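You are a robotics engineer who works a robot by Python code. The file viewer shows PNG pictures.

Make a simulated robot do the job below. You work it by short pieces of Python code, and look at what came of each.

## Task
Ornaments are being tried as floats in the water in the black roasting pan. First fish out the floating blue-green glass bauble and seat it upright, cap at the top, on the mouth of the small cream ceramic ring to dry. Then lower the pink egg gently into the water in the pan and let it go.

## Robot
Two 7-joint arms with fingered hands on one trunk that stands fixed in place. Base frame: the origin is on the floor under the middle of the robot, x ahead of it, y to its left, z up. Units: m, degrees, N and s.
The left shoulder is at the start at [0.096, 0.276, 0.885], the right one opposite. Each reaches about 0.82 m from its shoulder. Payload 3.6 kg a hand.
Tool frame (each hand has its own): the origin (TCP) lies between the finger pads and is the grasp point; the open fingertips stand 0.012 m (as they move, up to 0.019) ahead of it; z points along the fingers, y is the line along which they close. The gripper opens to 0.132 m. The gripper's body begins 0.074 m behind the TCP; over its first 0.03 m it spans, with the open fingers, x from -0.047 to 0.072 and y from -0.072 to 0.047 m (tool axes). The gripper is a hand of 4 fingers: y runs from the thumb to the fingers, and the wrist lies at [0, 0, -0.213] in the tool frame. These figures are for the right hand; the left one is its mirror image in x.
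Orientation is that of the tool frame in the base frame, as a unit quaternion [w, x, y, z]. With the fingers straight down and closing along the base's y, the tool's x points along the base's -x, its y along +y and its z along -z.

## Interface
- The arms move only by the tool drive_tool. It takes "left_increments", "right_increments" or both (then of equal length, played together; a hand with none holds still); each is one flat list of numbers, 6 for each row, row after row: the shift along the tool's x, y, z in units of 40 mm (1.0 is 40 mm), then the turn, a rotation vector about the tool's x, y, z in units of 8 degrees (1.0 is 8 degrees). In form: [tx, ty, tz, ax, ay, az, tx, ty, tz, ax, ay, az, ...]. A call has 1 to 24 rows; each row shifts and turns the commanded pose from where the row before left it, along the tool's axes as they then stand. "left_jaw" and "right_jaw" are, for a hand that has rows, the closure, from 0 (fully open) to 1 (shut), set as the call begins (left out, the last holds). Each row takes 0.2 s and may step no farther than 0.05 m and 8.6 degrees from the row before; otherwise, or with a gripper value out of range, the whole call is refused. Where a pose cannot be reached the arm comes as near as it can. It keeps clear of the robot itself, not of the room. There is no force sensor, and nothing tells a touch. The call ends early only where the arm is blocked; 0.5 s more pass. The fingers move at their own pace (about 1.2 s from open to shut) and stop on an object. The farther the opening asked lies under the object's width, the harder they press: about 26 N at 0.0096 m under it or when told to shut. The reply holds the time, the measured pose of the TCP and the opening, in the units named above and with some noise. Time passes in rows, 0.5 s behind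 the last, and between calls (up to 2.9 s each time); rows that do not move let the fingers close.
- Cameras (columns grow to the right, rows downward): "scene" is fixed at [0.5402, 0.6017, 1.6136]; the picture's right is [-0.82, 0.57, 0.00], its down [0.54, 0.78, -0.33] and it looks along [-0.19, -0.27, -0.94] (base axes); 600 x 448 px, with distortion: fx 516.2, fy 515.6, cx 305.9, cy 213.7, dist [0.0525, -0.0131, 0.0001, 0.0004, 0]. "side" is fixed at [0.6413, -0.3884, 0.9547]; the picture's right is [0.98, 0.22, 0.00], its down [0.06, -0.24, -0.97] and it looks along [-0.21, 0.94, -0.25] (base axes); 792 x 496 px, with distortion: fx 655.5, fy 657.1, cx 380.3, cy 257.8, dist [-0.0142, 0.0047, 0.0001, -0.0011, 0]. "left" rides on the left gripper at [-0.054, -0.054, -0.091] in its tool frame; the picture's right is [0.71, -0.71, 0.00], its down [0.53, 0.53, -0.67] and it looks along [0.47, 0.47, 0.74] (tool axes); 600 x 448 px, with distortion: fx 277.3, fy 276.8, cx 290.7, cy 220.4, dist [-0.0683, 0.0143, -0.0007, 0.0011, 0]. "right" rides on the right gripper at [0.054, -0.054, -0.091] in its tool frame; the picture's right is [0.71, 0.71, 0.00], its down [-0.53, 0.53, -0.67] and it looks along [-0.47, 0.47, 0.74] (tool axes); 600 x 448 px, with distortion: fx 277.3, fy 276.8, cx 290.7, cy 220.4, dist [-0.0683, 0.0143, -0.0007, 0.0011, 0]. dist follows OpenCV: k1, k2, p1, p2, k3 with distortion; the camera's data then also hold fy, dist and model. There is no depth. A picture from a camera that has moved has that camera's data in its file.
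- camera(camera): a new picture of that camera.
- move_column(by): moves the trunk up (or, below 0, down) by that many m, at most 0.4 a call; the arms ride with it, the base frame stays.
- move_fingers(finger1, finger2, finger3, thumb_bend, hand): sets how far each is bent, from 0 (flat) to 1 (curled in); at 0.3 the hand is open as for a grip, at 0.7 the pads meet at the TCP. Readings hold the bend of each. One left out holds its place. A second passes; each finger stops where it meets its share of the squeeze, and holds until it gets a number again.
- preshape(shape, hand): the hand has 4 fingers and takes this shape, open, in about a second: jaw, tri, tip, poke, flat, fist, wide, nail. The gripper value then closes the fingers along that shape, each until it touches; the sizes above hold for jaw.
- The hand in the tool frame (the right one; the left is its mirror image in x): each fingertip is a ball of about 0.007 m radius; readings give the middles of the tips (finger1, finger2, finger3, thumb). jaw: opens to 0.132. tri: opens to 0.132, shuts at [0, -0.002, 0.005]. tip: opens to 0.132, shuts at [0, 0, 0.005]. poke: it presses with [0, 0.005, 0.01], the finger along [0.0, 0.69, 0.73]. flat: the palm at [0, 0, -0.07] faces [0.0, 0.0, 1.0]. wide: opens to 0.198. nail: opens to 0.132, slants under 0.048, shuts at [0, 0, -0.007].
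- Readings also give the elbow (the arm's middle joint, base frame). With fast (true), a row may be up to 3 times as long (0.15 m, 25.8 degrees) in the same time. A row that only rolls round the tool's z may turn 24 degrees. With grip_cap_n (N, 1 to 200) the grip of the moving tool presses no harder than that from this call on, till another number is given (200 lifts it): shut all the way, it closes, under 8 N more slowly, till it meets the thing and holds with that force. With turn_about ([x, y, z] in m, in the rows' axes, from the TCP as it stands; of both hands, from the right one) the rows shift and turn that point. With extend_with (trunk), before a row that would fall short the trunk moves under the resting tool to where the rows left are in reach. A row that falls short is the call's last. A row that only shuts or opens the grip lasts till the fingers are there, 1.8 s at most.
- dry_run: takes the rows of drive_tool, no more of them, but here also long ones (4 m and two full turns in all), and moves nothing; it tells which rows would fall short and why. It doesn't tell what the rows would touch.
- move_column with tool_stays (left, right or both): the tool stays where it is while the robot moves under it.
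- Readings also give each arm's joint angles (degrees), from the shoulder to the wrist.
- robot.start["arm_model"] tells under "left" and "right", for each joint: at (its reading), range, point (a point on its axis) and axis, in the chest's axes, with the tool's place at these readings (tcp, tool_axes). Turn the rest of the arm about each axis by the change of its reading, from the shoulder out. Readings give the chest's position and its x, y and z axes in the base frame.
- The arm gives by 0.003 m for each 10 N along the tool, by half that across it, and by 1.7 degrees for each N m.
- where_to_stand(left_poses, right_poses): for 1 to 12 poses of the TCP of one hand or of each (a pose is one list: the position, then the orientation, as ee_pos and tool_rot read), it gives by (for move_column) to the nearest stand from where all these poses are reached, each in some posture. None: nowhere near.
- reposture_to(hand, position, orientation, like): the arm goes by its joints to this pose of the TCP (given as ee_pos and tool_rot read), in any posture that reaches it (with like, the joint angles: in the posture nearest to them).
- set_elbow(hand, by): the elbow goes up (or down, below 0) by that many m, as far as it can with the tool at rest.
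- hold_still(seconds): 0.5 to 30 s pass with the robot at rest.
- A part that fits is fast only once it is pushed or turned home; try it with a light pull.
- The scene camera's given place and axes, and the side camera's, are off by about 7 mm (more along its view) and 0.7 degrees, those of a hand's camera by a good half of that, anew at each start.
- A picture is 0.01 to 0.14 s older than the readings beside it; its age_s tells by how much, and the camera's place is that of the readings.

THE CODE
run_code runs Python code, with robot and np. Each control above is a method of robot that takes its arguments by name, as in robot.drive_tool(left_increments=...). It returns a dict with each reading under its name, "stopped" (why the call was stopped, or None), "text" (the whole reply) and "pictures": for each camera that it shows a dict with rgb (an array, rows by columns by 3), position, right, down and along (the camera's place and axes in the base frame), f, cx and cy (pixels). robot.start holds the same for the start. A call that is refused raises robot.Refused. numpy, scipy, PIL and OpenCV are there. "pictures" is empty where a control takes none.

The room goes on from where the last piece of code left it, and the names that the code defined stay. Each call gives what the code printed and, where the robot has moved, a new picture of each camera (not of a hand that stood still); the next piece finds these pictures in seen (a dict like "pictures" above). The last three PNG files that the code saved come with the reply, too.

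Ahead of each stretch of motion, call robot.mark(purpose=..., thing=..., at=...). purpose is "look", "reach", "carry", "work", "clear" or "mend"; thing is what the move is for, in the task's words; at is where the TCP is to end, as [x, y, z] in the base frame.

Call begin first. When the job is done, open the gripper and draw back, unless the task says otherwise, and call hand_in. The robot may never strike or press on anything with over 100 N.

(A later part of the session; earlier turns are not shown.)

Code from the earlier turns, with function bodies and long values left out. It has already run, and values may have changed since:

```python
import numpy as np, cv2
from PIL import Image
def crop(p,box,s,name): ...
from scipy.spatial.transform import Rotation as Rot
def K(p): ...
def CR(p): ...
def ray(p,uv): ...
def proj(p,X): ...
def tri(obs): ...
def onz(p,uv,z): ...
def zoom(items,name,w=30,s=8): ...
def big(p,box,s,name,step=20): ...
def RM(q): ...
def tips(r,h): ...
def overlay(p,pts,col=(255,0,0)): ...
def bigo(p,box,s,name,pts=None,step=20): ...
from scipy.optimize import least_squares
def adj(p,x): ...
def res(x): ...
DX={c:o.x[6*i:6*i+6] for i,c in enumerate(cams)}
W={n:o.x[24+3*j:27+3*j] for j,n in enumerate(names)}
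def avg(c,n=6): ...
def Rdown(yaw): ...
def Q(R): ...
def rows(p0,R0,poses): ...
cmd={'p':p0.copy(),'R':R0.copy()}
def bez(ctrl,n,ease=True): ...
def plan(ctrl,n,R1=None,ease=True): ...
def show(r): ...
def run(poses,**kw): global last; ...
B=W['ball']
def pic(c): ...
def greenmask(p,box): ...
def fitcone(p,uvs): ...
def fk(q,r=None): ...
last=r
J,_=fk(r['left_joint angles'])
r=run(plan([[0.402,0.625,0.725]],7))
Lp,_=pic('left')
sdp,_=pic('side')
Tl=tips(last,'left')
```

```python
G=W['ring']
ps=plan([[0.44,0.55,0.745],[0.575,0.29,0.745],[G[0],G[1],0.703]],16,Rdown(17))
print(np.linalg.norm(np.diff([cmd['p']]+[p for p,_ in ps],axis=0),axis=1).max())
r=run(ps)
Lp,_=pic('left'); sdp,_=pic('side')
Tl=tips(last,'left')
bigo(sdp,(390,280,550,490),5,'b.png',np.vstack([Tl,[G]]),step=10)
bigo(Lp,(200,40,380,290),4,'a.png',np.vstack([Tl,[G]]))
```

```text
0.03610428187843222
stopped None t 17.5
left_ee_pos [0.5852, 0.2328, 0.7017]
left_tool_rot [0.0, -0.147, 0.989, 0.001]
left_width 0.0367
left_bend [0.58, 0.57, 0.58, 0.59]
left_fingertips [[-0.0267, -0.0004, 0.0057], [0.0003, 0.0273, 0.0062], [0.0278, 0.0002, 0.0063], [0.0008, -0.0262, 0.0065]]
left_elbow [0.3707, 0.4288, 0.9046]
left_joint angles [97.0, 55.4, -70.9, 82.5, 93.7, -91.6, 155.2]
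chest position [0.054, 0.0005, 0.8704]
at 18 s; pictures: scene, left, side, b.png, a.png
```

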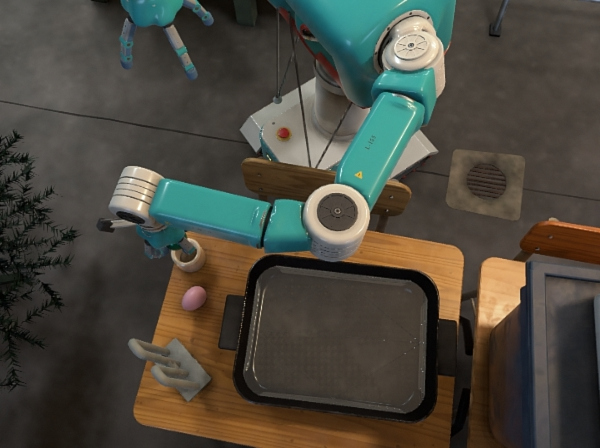

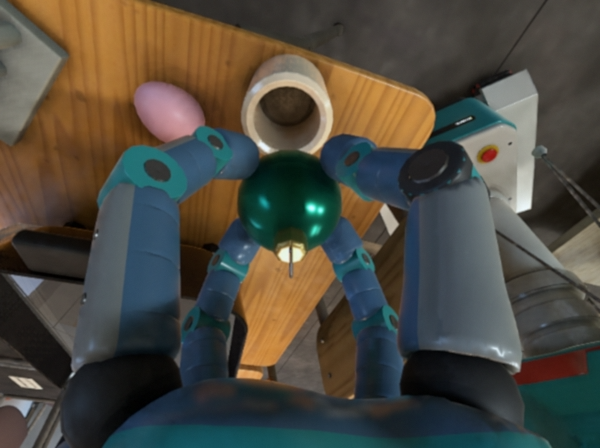

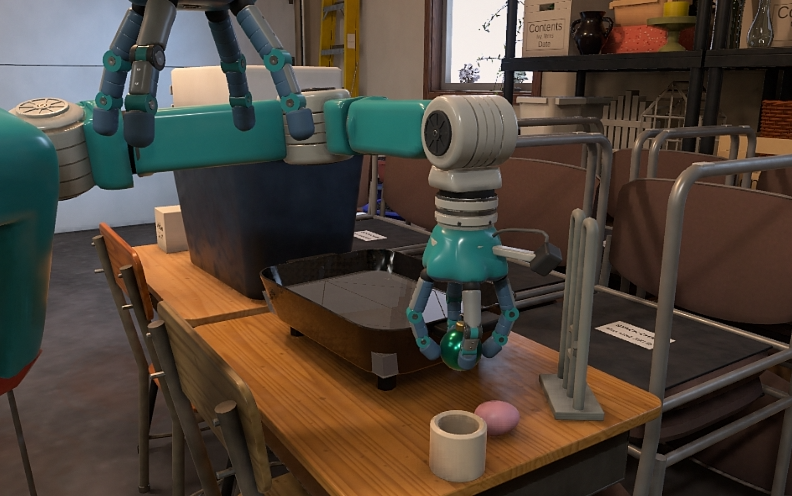

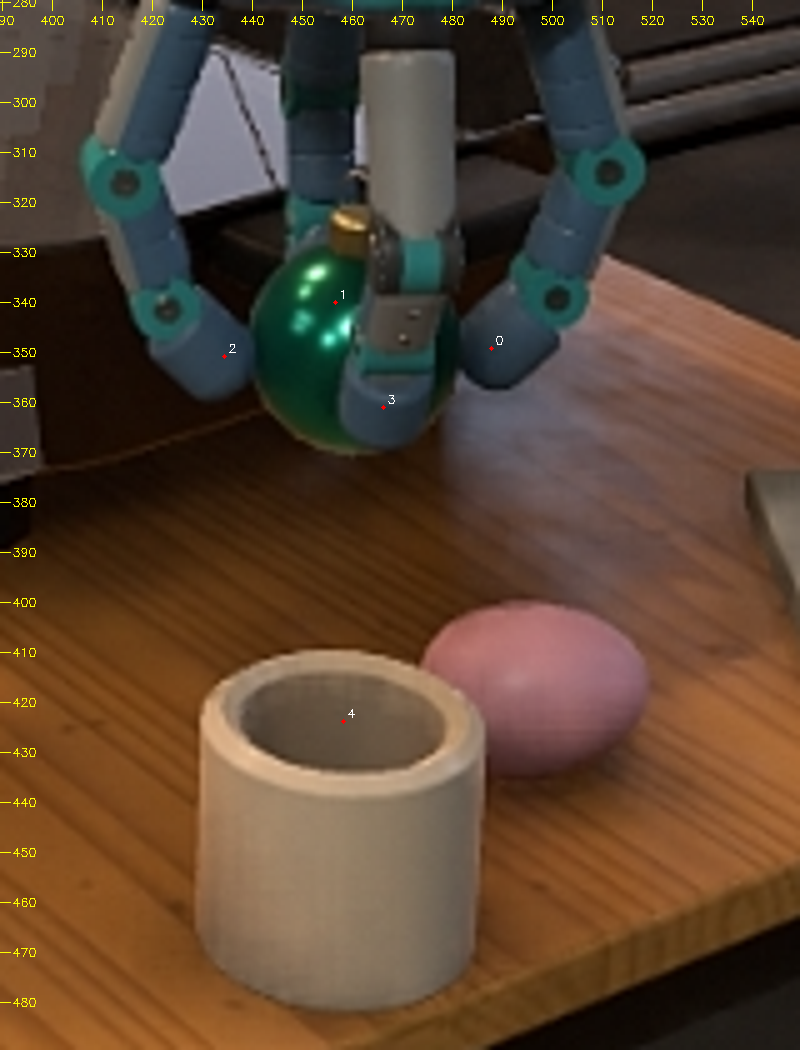

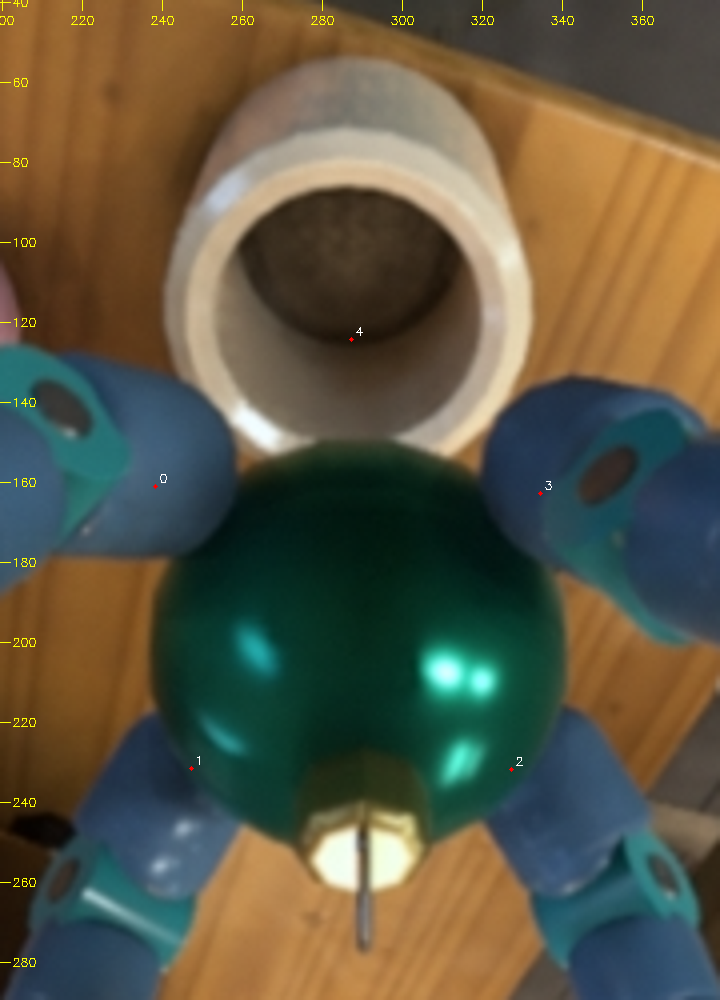

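```python
from scipy.ndimage import map_coordinates, gaussian_filter
def avg2(c,n=5):
    ps=[robot.camera(camera=c)['pictures'][c] for i in range(n)]
    q=dict(ps[-1]); q['rgb']=np.mean([p['rgb'] for p in ps],0).round().astype(np.uint8)
    for k in ('position','right','down','along'): q[k]=np.mean([p[k] for p in ps],0)
    return adj(q,DX[c])
Lp=avg2('left'); sdp=avg2('side')
def circ(c,r,ang): return np.array(c)+r*np.c_[np.cos(ang),np.sin(ang),0*ang]
def sph(p,c,r,ang):
    o=p['position'];d=np.array(c)-o;D=np.linalg.norm(d);d=d/D
    e1=p['right']-d*(d@p['right']);e1/=np.linalg.norm(e1);e2=np.cross(d,e1)
    rr=r*np.sqrt(1-(r/D)**2); cc=np.array(c)-d*r*r/D
    return cc+rr*(np.cos(ang)[:,None]*e1+np.sin(ang)[:,None]*e2)
def edges(p,uv,cen,w=3,thr=4):
    a=p['rgb'].astype(float);out=[]
    t=np.arange(-w,w+.01,.1)
    for q in uv:
        n=(q-cen)/np.linalg.norm(q-cen); xy=q+t[:,None]*n
        pr=np.stack([map_coordinates(a[...,k],[xy[:,1],xy[:,0]],order=3,mode='nearest') for k in range(3)],1)
        g=np.linalg.norm(np.gradient(pr,t,axis=0),axis=1); i=g.argmax()
        if g[i]>thr and 1<i<len(t)-2: out.append(xy[i])
    return np.array(out)
def draw(p,box,s,name,sets):
    big(p,box,s,name,10); a=np.array(Image.open(name))
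    for uv,col in sets:
        for u,v in uv: cv2.circle(a,(int((u-box[0]+.5)*s),int((v-box[1]+.5)*s)),1,col,-1)
    Image.fromarray(a).save(name)
ang=np.radians(np.arange(0,360,6.))
def ell(cx,cy,a,b,ang): return np.c_[cx+a*np.cos(ang),cy+b*np.sin(ang)]
eL=edges(Lp,ell(286.9,119.5,33.4,33.6,np.radians(np.arange(125,415,6.))),np.array([286.9,119.5]))
eS=edges(sdp,proj(sdp,circ(G-[0,0,0.0],0.0213,ang)),np.array([458,423.8]),w=2)
bL=edges(Lp,ell(289.2,201.5,52,52.3,np.radians(np.r_[np.arange(-115,-62,4.),np.arange(-18,15,4.),np.arange(165,200,4.),np.arange(112,125,4.),np.arange(58,70,4.)])),np.array([289.2,201.5]))
bS=edges(sdp,ell(460.7,349.8,20.7,21,np.radians(np.r_[np.arange(90,165,4.),np.arange(195,240,4.),np.arange(25,40,4.),np.arange(-35,-15,4.)])),np.array([460.7,349.8]),w=2)
def rres(p,e,c,r):
    o=p['position'];D=np.array([ray(p,q)[1] for q in e]);X=o+D*((c[2]-o[2])/D[:,2])[:,None]
    return np.linalg.norm(X[:,:2]-c[:2],axis=1)-r
def bres(p,e,c,r):
    o=p['position'];D=np.array([ray(p,q)[1] for q in e]);return np.linalg.norm(np.cross(c-o,D),axis=1)-r
o1=least_squares(lambda x:np.r_[rres(Lp,eL,x[:3],x[3])*3,rres(sdp,eS,x[:3],x[4])]*1000,np.r_[G,.0213,.0213],loss='soft_l1',f_scale=.5); print('mouth',o1.x,o1.fun.std())
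tcp=np.array(last['left_ee_pos'])
o2=least_squares(lambda x:np.r_[bres(Lp,bL,x[:3],x[3])*3,bres(sdp,bS,x[:3],x[4])]*1000,np.r_[tcp-[0,0,.005],.0213,.0213],loss='soft_l1',f_scale=.5); print('ball',o2.x,o2.fun.std(), o2.x[:3]-tcp)
draw(Lp,(220,45,360,265),5,'a.png',[(eL,(255,0,0)),(bL,(255,0,0))])
draw(sdp,(410,310,510,490),6,'b.png',[(eS,(255,0,0)),(bS,(255,0,0))])
```

```text
mouth [0.5868 0.2332 0.6128 0.022  0.0215] 1.3336695783002894
ball [0.584  0.2322 0.6965 0.0223 0.0214] 0.5280423786467822 [-0.0012 -0.0006 -0.0052]
at 18 s; pictures: a.png, b.png
```

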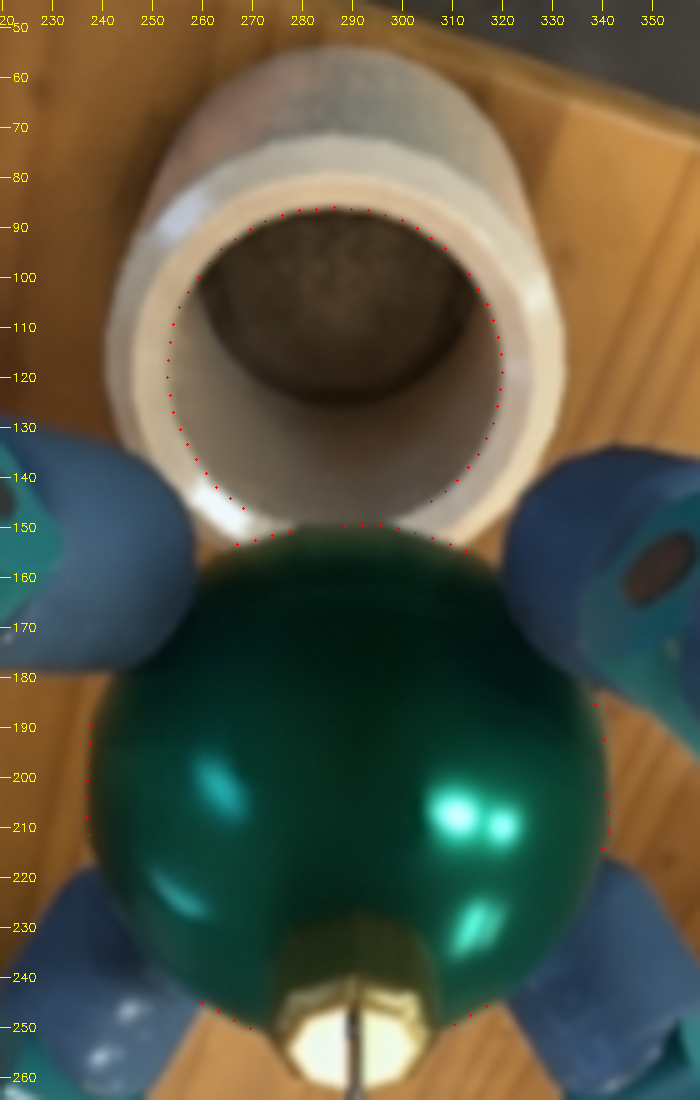

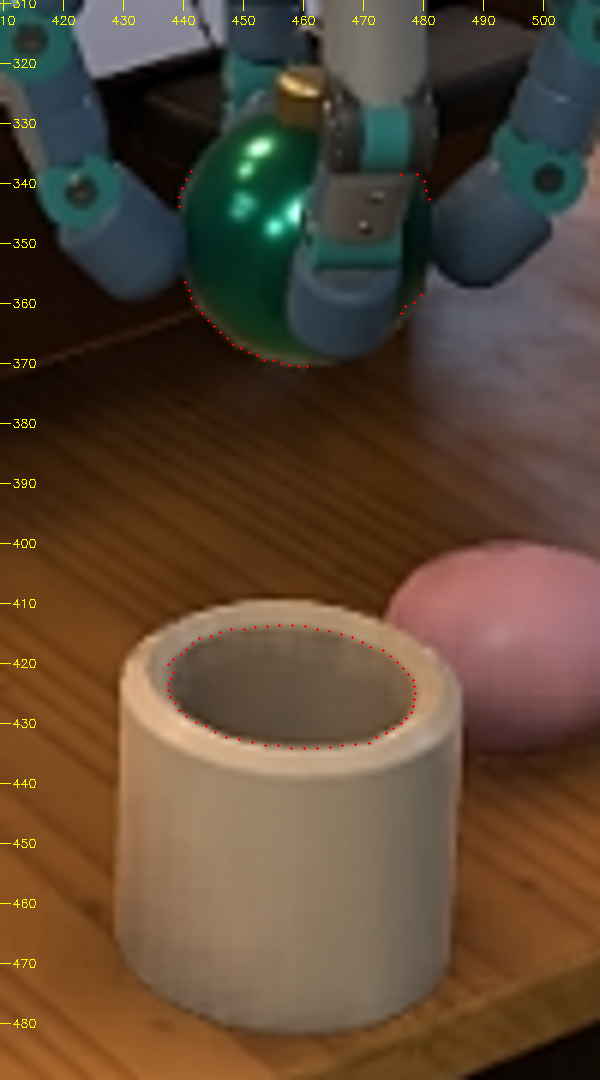

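```python
def cen_ring(p,e,r=0.0215,c0=None):
    c0=G if c0 is None else c0
    return least_squares(lambda x:rres(p,e,x,r)*1000,c0,loss='soft_l1',f_scale=.3).x
def cen_ring_z(p,e,z):
    x=least_squares(lambda x:rres(p,e,np.r_[x[:2],z],x[2])*1000,[G[0],G[1],.0215],loss='soft_l1',f_scale=.3).x; return np.r_[x[:2],z],x[2]
def cen_ball(p,e,c0,r=0.0214):
    return least_squares(lambda x:bres(p,e,x,r)*1000,c0,loss='soft_l1',f_scale=.3).x
def xy(obs):
    A_=[];b=[]
    for p,c in obs:
        o=p['position'];d=(c-o)[:2];n=np.array([-d[1],d[0]])/np.linalg.norm(d);A_.append(n);b.append(n@o[:2])
    return np.linalg.lstsq(np.array(A_),np.array(b),rcond=None)[0]
rL,rS=cen_ring_z(Lp,eL,0.6115),cen_ring_z(sdp,eS,0.6115); print(rL,rS,cen_ring(Lp,eL),cen_ring(sdp,eS))
cL,cS=cen_ball(Lp,bL,tcp),cen_ball(sdp,bS,tcp); print(cL,cS)
rxy=xy([(Lp,rL[0]),(sdp,rS[0])]); bxy=xy([(Lp,cL),(sdp,cS)]); print('ring',rxy,'ball',bxy,'shift',rxy-bxy,'tcp',tcp,cmd['p'])
print(Lp['position'])
```

```text
(array([0.5866, 0.2334, 0.6115]), np.float64(0.022121035122766853)) (array([0.5842, 0.2356, 0.6115]), np.float64(0.021560303764518927)) [0.5884 0.2323 0.6166] [0.5844 0.2337 0.6125]
[0.5868 0.2307 0.7004] [0.5841 0.2267 0.6995]
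ring [0.5843 0.2347] ball [0.5835 0.2325] shift [0.0007 0.0022] tcp [0.5852 0.2328 0.7017] [0.5845 0.2338 0.703 ]
[0.6494 0.1965 0.7911]
at 18 s; pictures: none, as the robot has not moved
```

```python
tgt=np.array([cmd['p'][0]+0.0007,cmd['p'][1]+0.0022,0.642])
r=run(plan([[tgt[0],tgt[1],0.68],tgt],6))
Lp=avg2('left'); sdp=avg2('side')
Tl=tips(last,'left')
bigo(sdp,(400,340,520,490),6,'b.png',Tl,step=10)
bigo(Lp,(190,60,390,290),4,'a.png',None)
```

```text
stopped None t 19.2
left_ee_pos [0.5863, 0.2354, 0.6382]
left_tool_rot [0.0, -0.147, 0.989, 0.001]
left_width 0.0367
left_bend [0.58, 0.57, 0.58, 0.59]
left_fingertips [[-0.0267, -0.0004, 0.0057], [0.0003, 0.0273, 0.0062], [0.0278, 0.0002, 0.0063], [0.0008, -0.0262, 0.0065]]
left_elbow [0.3699, 0.427, 0.88]
left_joint angles [91.8, 53.8, -73.7, 81.9, 90.2, -85.2, 154.6]
chest position [0.0529, 0.0015, 0.8719]
at 19 s; pictures: scene, left, side, b.png, a.png
```

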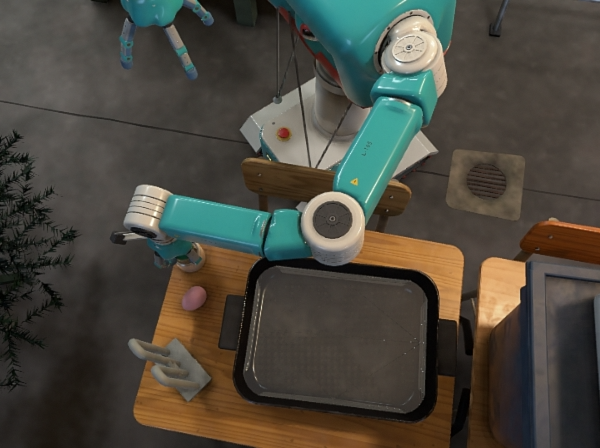

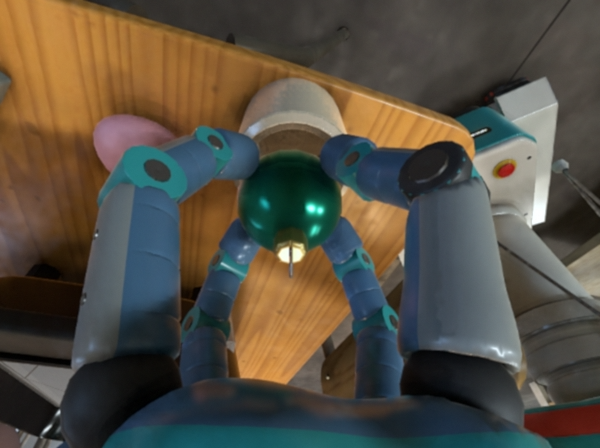

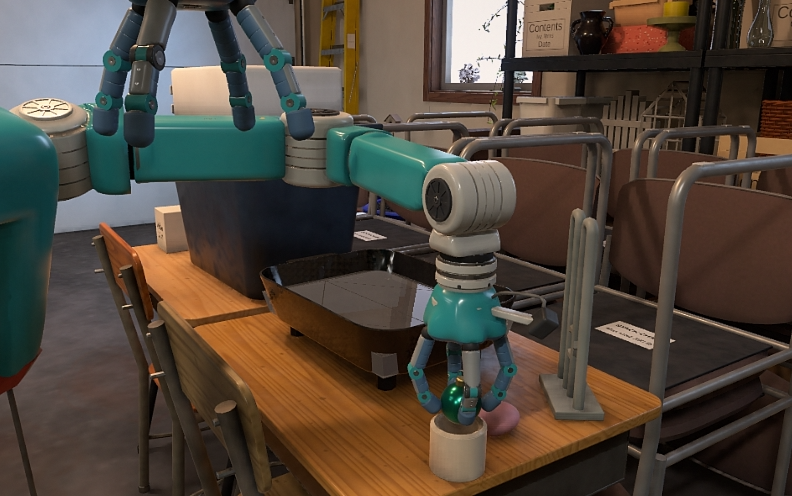

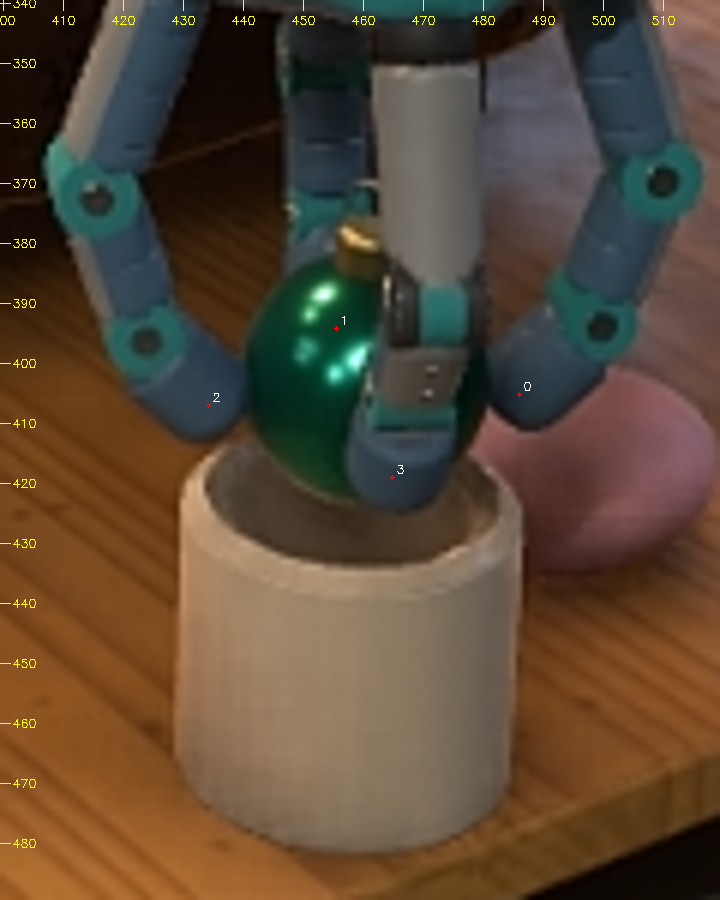

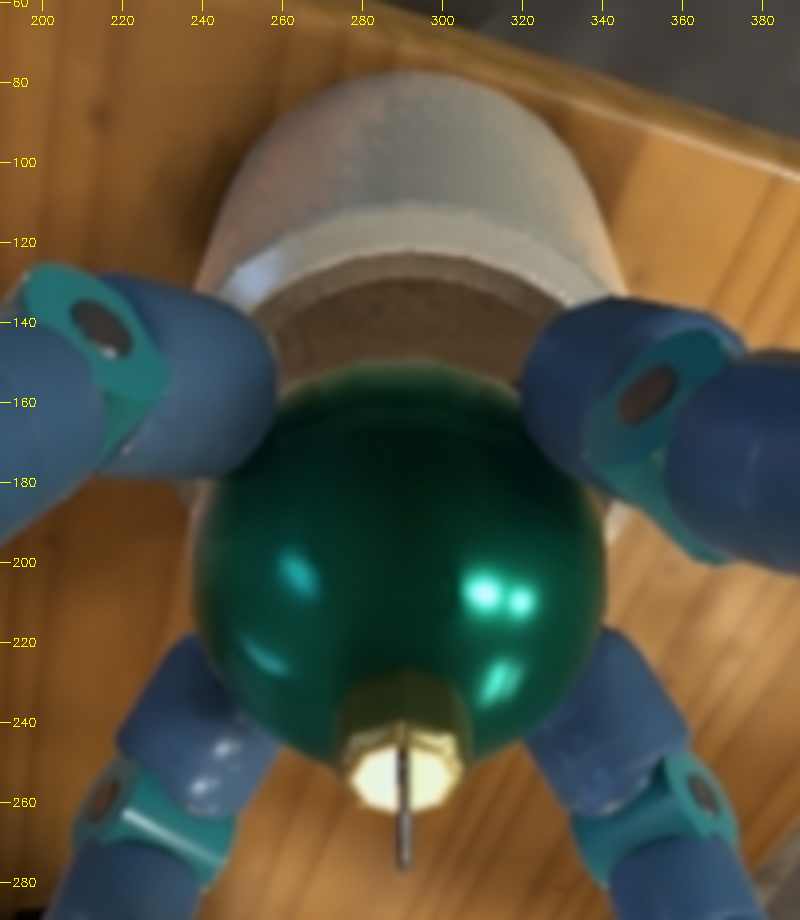

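```python
def measure(Lp,sdp,bc,ridgeL):
    bS=edges(sdp,ell(bc[0],bc[1],20.2,20.7,np.radians(np.r_[np.arange(100,165,4.),np.arange(195,240,4.),np.arange(20,40,4.),np.arange(-30,-10,4.)])),np.array(bc),w=2)
    bL=edges(Lp,ell(289.2,201.5,52,52.3,np.radians(np.r_[np.arange(-115,-62,4.),np.arange(0,15,4.),np.arange(165,185,4.),np.arange(112,125,4.),np.arange(58,70,4.)])),np.array([289.2,201.5]))
    return bS,bL
bS2,bL2=measure(Lp,sdp,(460.6,402.7),None)
tcp=np.array(last['left_ee_pos'])
cL,cS=cen_ball(Lp,bL2,tcp),cen_ball(sdp,bS2,tcp); print(cL,cS)
# ring outline in the hand camera: bottom edge and side walls
o=Lp['position']; az=np.arctan2(o[1]-G[1],o[0]-G[0])
a1=az+np.radians(np.arange(-60,61,5.))
guess=ell(292.5,125.5,48.5,48.3,np.radians(np.arange(-150,-29,5.)))
eB=edges(Lp,guess,np.array([292.5,125.5]),w=4)
eR=edges(Lp,ell(292.5,179,58,57,np.radians(np.arange(-128,-51,4.))),np.array([292.5,179]),w=3)
cb=cen_ring_z(Lp,eB,0.563); cr=cen_ring_z(Lp,eR,0.6135); print(cb,cr)
print('ring xy',xy([(Lp,cb[0]),(sdp,rS[0])]),xy([(Lp,cr[0]),(sdp,rS[0])]),'ball',xy([(Lp,cL),(sdp,cS)]))
uvb=proj(sdp,cS)[0]; print(uvb,proj(Lp,cL),proj(Lp,cb[0]),proj(Lp,cr[0]))
oo,d=ray(sdp,uvb); print('ball z at ring y',oo+d*(0.2347-oo[1])/d[1])
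oo,d=ray(sdp,proj(sdp,rS[0])[0]); print('mouth at ring y',oo+d*(0.2347-oo[1])/d[1])
draw(Lp,(220,65,360,265),5,'a.png',[(eB,(255,0,0)),(eR,(255,0,0)),(bL2,(255,0,0))])
draw(sdp,(410,360,510,450),9,'b.png',[(bS2,(255,0,0))])
```

```text
[0.5877 0.2335 0.6367] [0.5853 0.2419 0.6334]
(array([0.5874, 0.2322, 0.563 ]), np.float64(0.030035320181038706)) (array([0.5861, 0.2329, 0.6135]), np.float64(0.026323412139977916))
ring xy [0.5844 0.2338] [0.5844 0.2338] ball [0.5859 0.2345]
[460.4965 402.0945] [[289.2818 202.9742]] [[291.7264 128.8374]] [[292.1148 175.1024]]
ball z at ring y [0.5859 0.2347 0.6371]
mouth at ring y [0.5843 0.2347 0.612 ]
at 19 s; pictures: a.png, b.png
```

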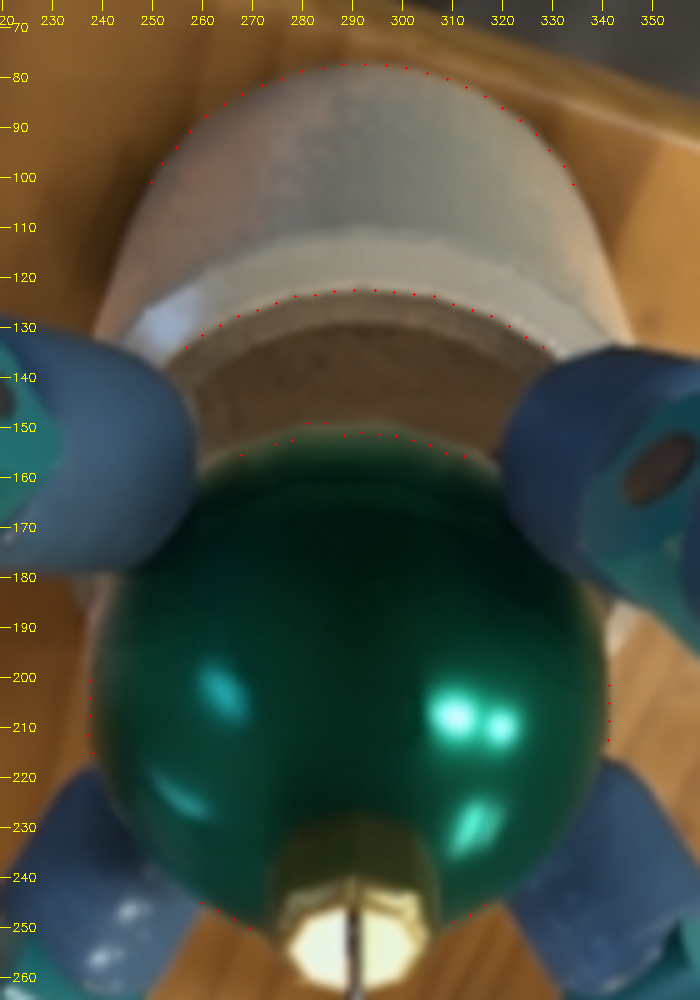

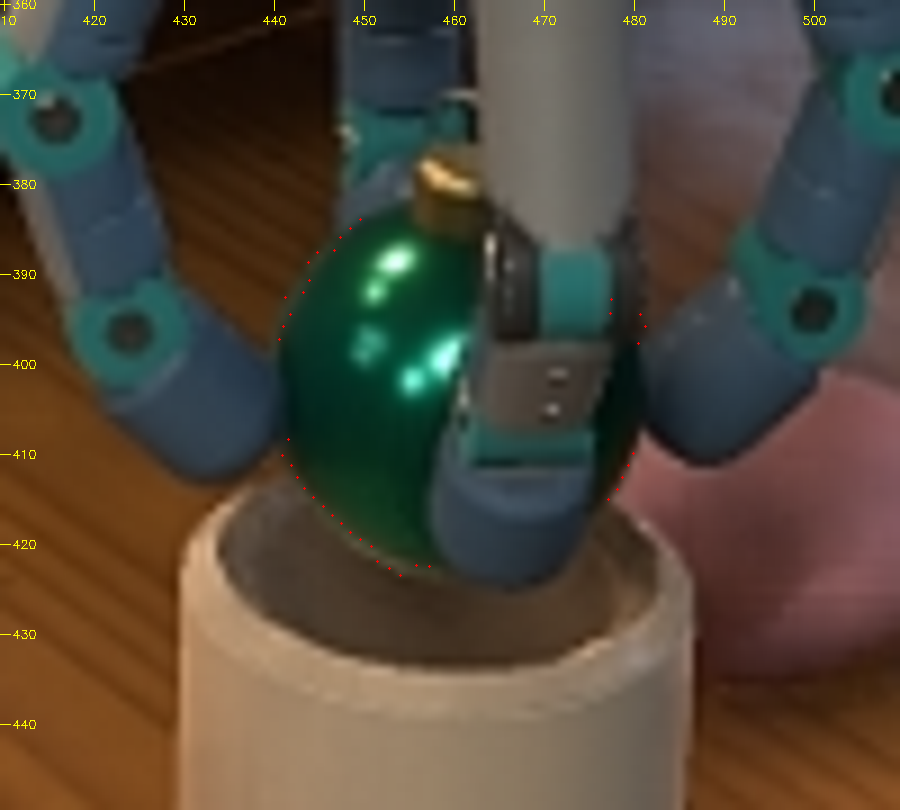

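```python
c=cmd['p'].copy(); tgt=c+[-0.0015,-0.0007,-0.012]
r=run(plan([[tgt[0],tgt[1],c[2]-0.003],tgt],4))
Lp=avg2('left'); sdp=avg2('side')
bigo(sdp,(400,350,520,490),7,'b.png',None,step=10)
bigo(Lp,(190,60,390,290),4,'a.png',None)
```

```text
stopped None t 20.3
left_ee_pos [0.5843, 0.235, 0.6286]
left_tool_rot [0.001, -0.147, 0.989, 0.0]
left_width 0.0367
left_bend [0.58, 0.57, 0.58, 0.59]
left_fingertips [[-0.0267, -0.0004, 0.0057], [0.0003, 0.0273, 0.0062], [0.0278, 0.0002, 0.0063], [0.0008, -0.0262, 0.0065]]
left_elbow [0.3705, 0.4297, 0.8758]
left_joint angles [90.6, 53.7, -73.9, 82.5, 89.3, -84.1, 155.1]
chest position [0.0529, 0.0016, 0.8719]
at 20 s; pictures: scene, left, side, b.png, a.png
```

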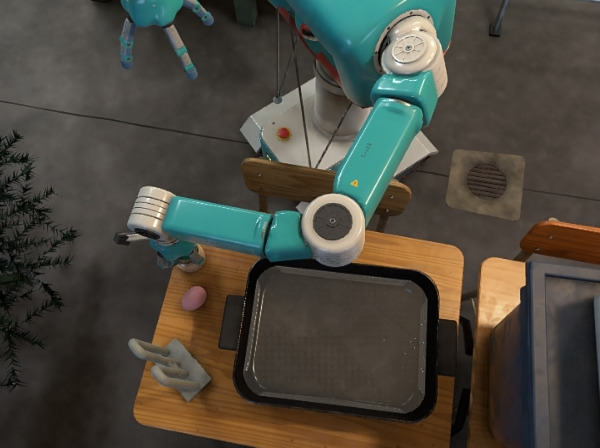

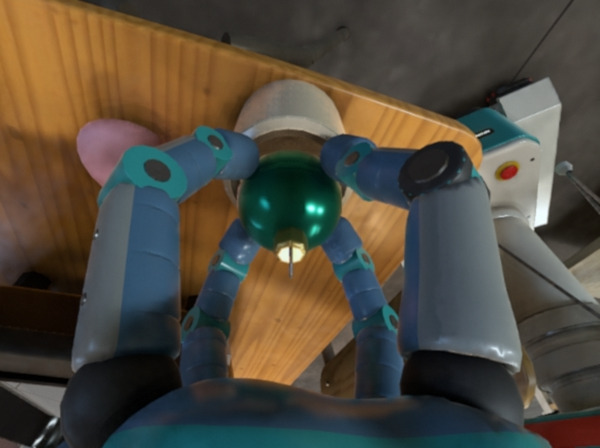

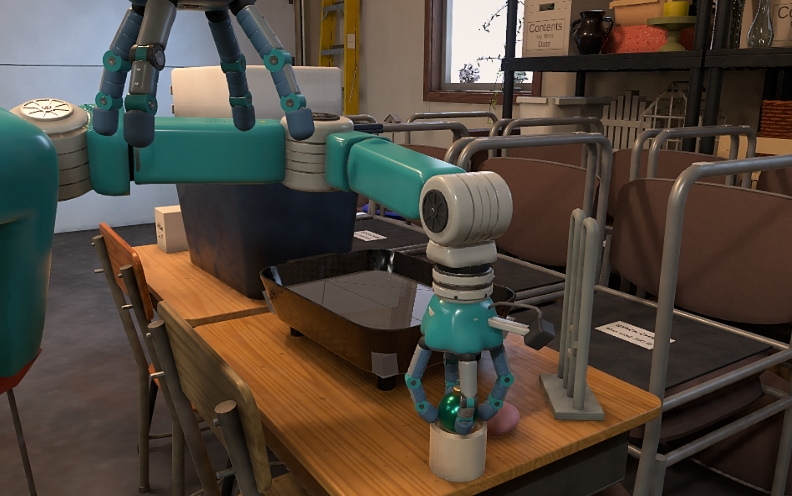

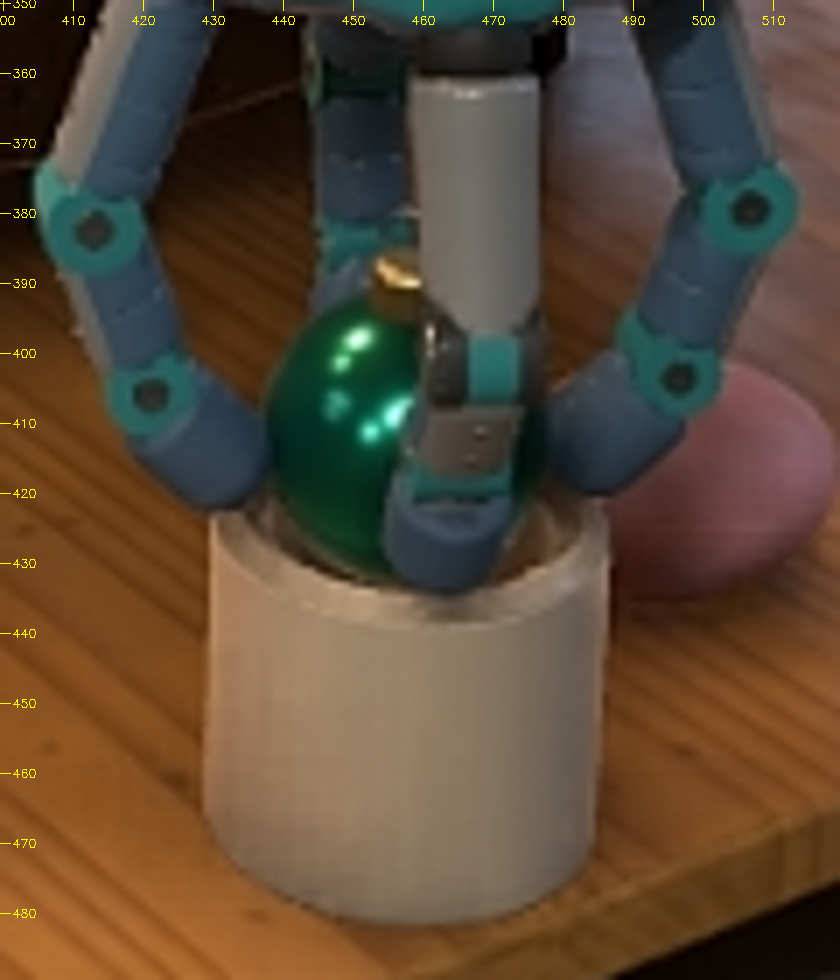

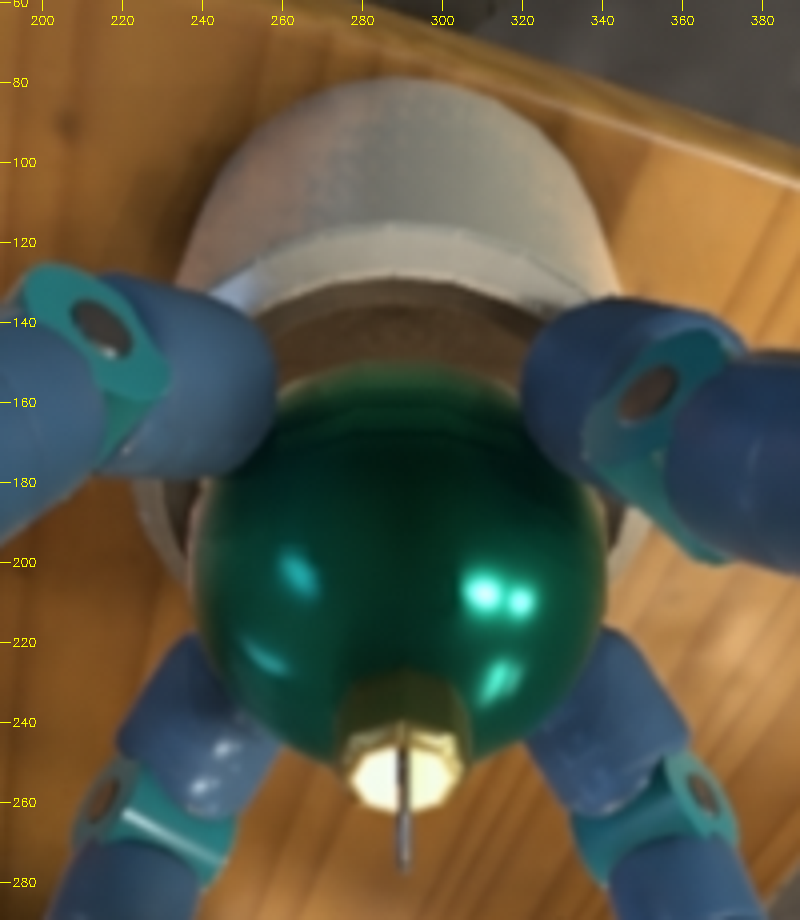

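```python
c=cmd['p'].copy(); tgt=c+[0.0005,0.0,-0.0018]
r=run(plan([tgt],2))
robot.mark(purpose='clear',thing='blue-green glass bauble',at=[float(v) for v in tgt])
r=run([(cmd['p'],cmd['R'])],left_jaw=0.39)
Lp=avg2('left',3); sdp=avg2('side',3)
bigo(sdp,(380,350,540,490),6,'b.png',None,step=10)
bigo(Lp,(190,60,390,290),4,'a.png',None)
```

```text
stopped None t 21.1
left_ee_pos [0.5834, 0.2353, 0.626]
left_tool_rot [0.0, -0.147, 0.989, 0.001]
left_width 0.0367
left_bend [0.58, 0.57, 0.58, 0.59]
left_fingertips [[-0.0267, -0.0004, 0.0057], [0.0003, 0.0273, 0.0062], [0.0278, 0.0002, 0.0063], [0.0008, -0.0262, 0.0065]]
left_elbow [0.3707, 0.4285, 0.872]
left_joint angles [90.5, 53.5, -74.0, 82.3, 89.2, -83.9, 155.0]
chest position [0.0529, 0.0016, 0.8719]
stopped None t 22.5
left_ee_pos [0.5834, 0.2354, 0.6261]
left_tool_rot [0.0, -0.147, 0.989, 0.001]
left_width 0.0798
left_bend [0.46, 0.46, 0.46, 0.45]
left_fingertips [[-0.0457, -0.0001, 0.0051], [-0.0003, 0.0468, 0.0051], [0.0472, -0.0001, 0.0047], [0.0, -0.0465, 0.0049]]
left_elbow [0.3715, 0.4317, 0.8736]
left_joint angles [90.5, 53.5, -73.9, 82.3, 89.2, -83.9, 155.0]
chest position [0.0529, 0.0015, 0.8719]
at 23 s; pictures: scene, left, side, b.png, a.png
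```

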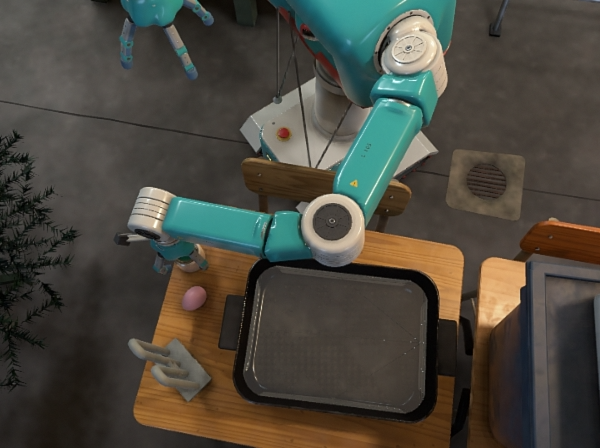

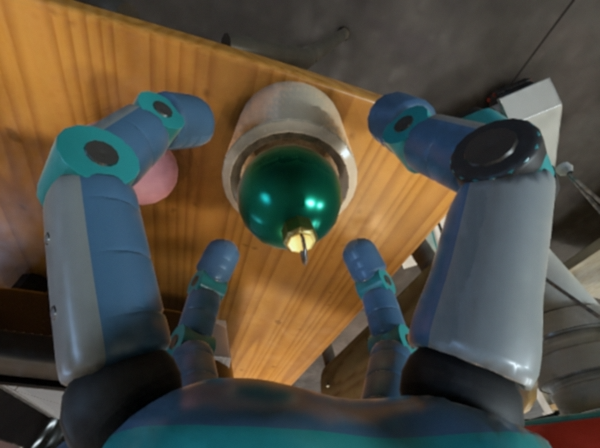

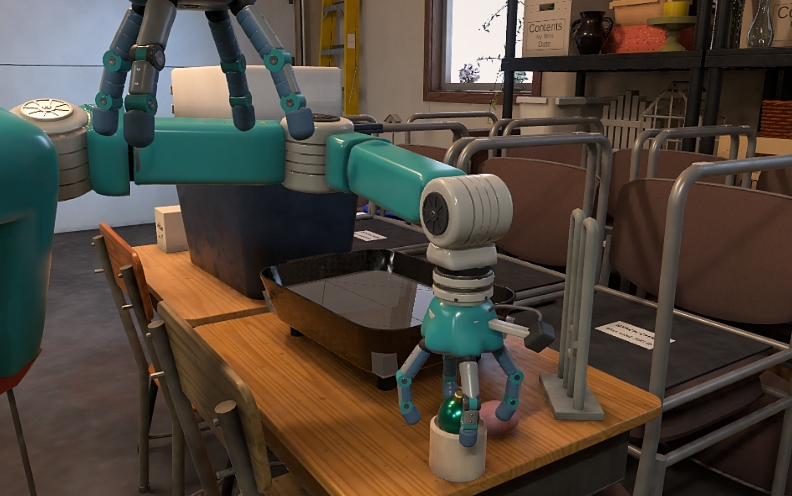

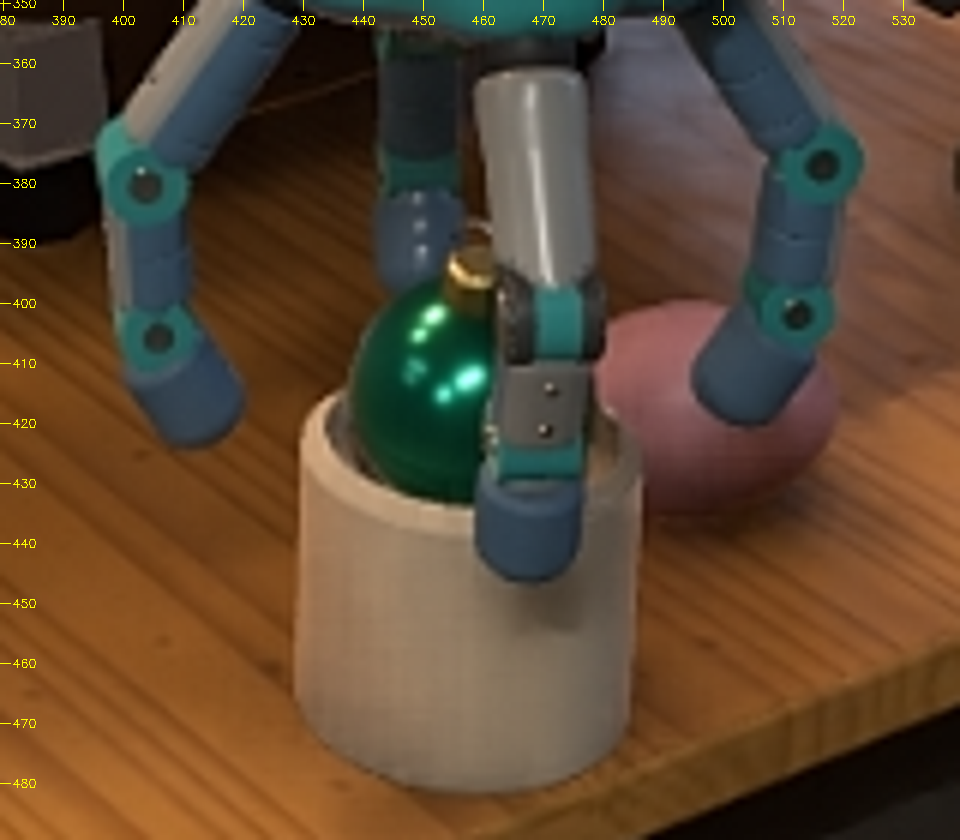

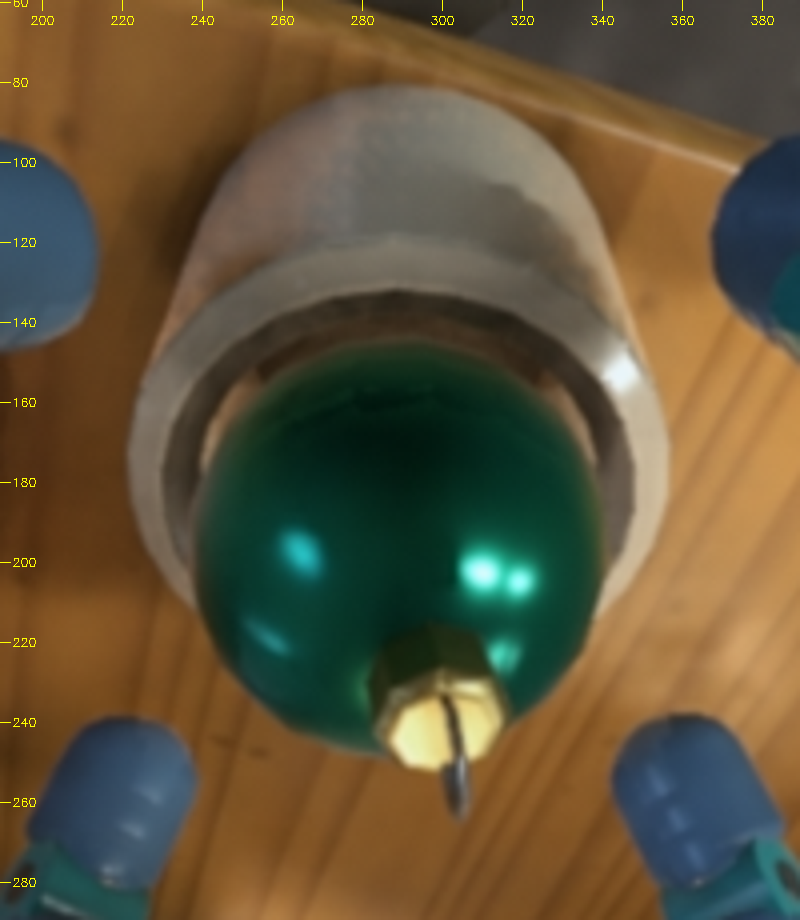

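```python
bL3=edges(Lp,ell(289,196.3,51,51.5,np.radians(np.r_[np.arange(-260,50,5.)])),np.array([289,196.3]))
bS3=edges(sdp,ell(458.2,416,20.3,20.5,np.radians(np.r_[np.arange(150,250,4.)])),np.array([458.2,416]),w=2)
cL=cen_ball(Lp,bL3,np.array([.585,.234,.621])); print(cL,proj(Lp,cL))
zoom([(Lp,(300,240)),(sdp,(458,398))],'a.png',w=28,s=12)
draw(Lp,(220,120,360,275),5,'b.png',[(bL3,(255,0,0))])
def capdir(p,c,uv,h=0.0285):
    o,d=ray(p,uv); b=d@(c-o); t=b-np.sqrt(b*b-((c-o)@(c-o)-h*h)); v=(o+t*d-c)/h; return v,np.degrees(np.arccos(v[2]))
for h in (0.027,0.0285,0.03): print(h,capdir(Lp,cL,(300.5,241.5),h))
```

```text
[0.5872 0.2332 0.6235] [[288.9022 197.1088]]
0.027 (array([-0.0363, -0.1534,  0.9875]), np.float64(9.071325528817464))
0.0285 (array([ 0.0133, -0.1678,  0.9857]), np.float64(9.693343618458117))
0.03 (array([ 0.056 , -0.1799,  0.9821]), np.float64(10.860212622059489))
at 23 s; pictures: a.png, b.png
```

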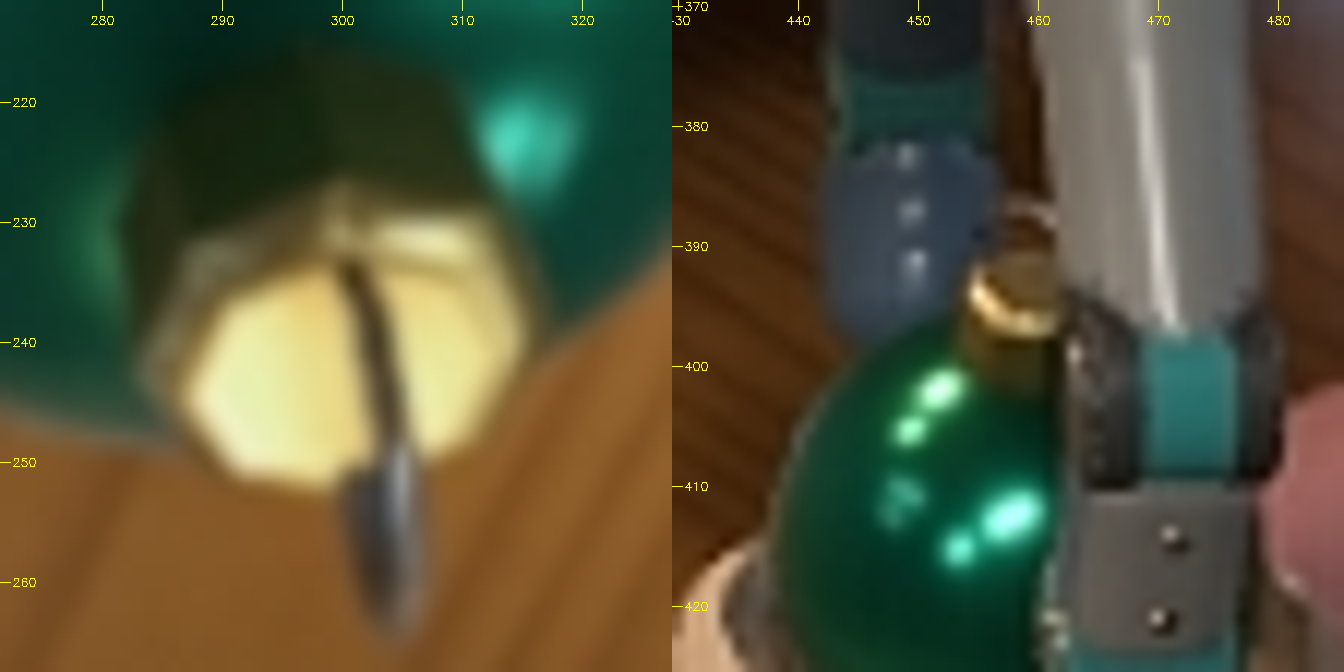

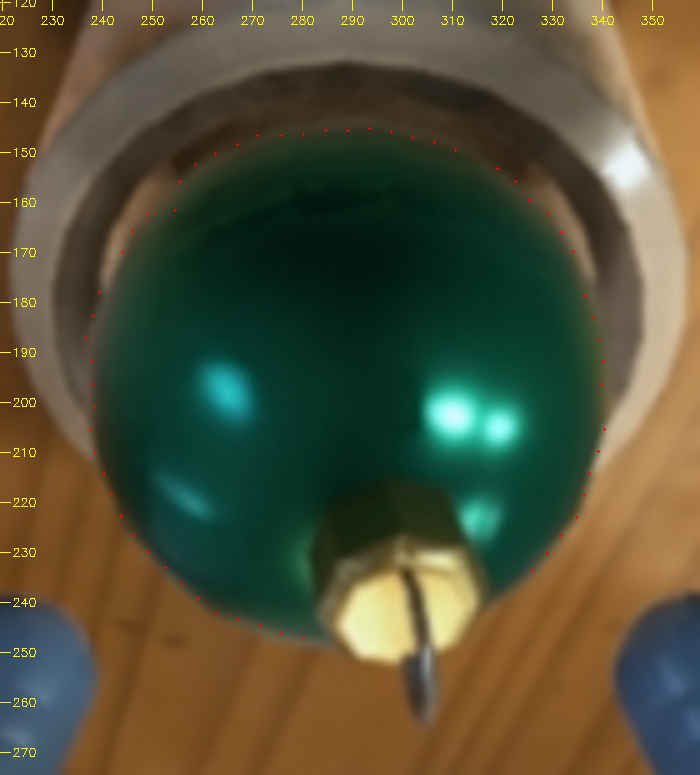

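```python
Rx=lambda d: Rot.from_euler('x',d,degrees=True).as_matrix()
R17=Rdown(17); cB=cmd['p']+[0.0006,-0.0005,-0.008]
pose=lambda d:(cB+Rx(d)@np.array([0,0,0.011]),Rx(d)@R17)
robot.mark(purpose='mend',thing='blue-green glass bauble',at=[float(v) for v in pose(-4.7)[0]])
r=run([pose(1.6),pose(3.6),pose(4.7)],left_jaw=0.55)
r=run([(cmd['p'],cmd['R'])],left_jaw=1.0,grip_cap_n=4)
Lp=avg2('left',3); sdp=avg2('side',3)
bigo(sdp,(390,350,530,490),6,'b.png',None,step=10)
bigo(Lp,(190,60,390,290),4,'a.png',None)
```

```text
stopped None t 23.6
left_ee_pos [0.5853, 0.2331, 0.628]
left_tool_rot [0.005, -0.147, 0.988, 0.041]
left_width 0.0585
left_bend [0.52, 0.53, 0.53, 0.52]
left_fingertips [[-0.0358, -0.0005, 0.0044], [0.0004, 0.0356, 0.0055], [0.0352, 0.0007, 0.0054], [0.0, -0.0359, 0.0052]]
left_elbow [0.3786, 0.4184, 0.8732]
left_joint angles [92.5, 51.2, -75.7, 81.2, 87.2, -87.1, 156.9]
chest position [0.053, 0.0014, 0.8719]
stopped None t 24.9
left_ee_pos [0.5853, 0.2342, 0.6295]
left_tool_rot [0.005, -0.147, 0.988, 0.041]
left_width 0.0393
left_bend [0.58, 0.58, 0.58, 0.58]
left_fingertips [[-0.0266, 0.0, 0.0051], [-0.0009, 0.027, 0.0054], [0.0257, 0.0001, 0.0047], [0.0004, -0.0256, 0.0054]]
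left_elbow [0.3786, 0.4184, 0.8732]
left_joint angles [92.5, 51.3, -75.7, 81.3, 87.3, -87.2, 156.8]
chest position [0.0529, 0.0015, 0.8719]
at 25 s; pictures: scene, left, side, b.png, a.png
```

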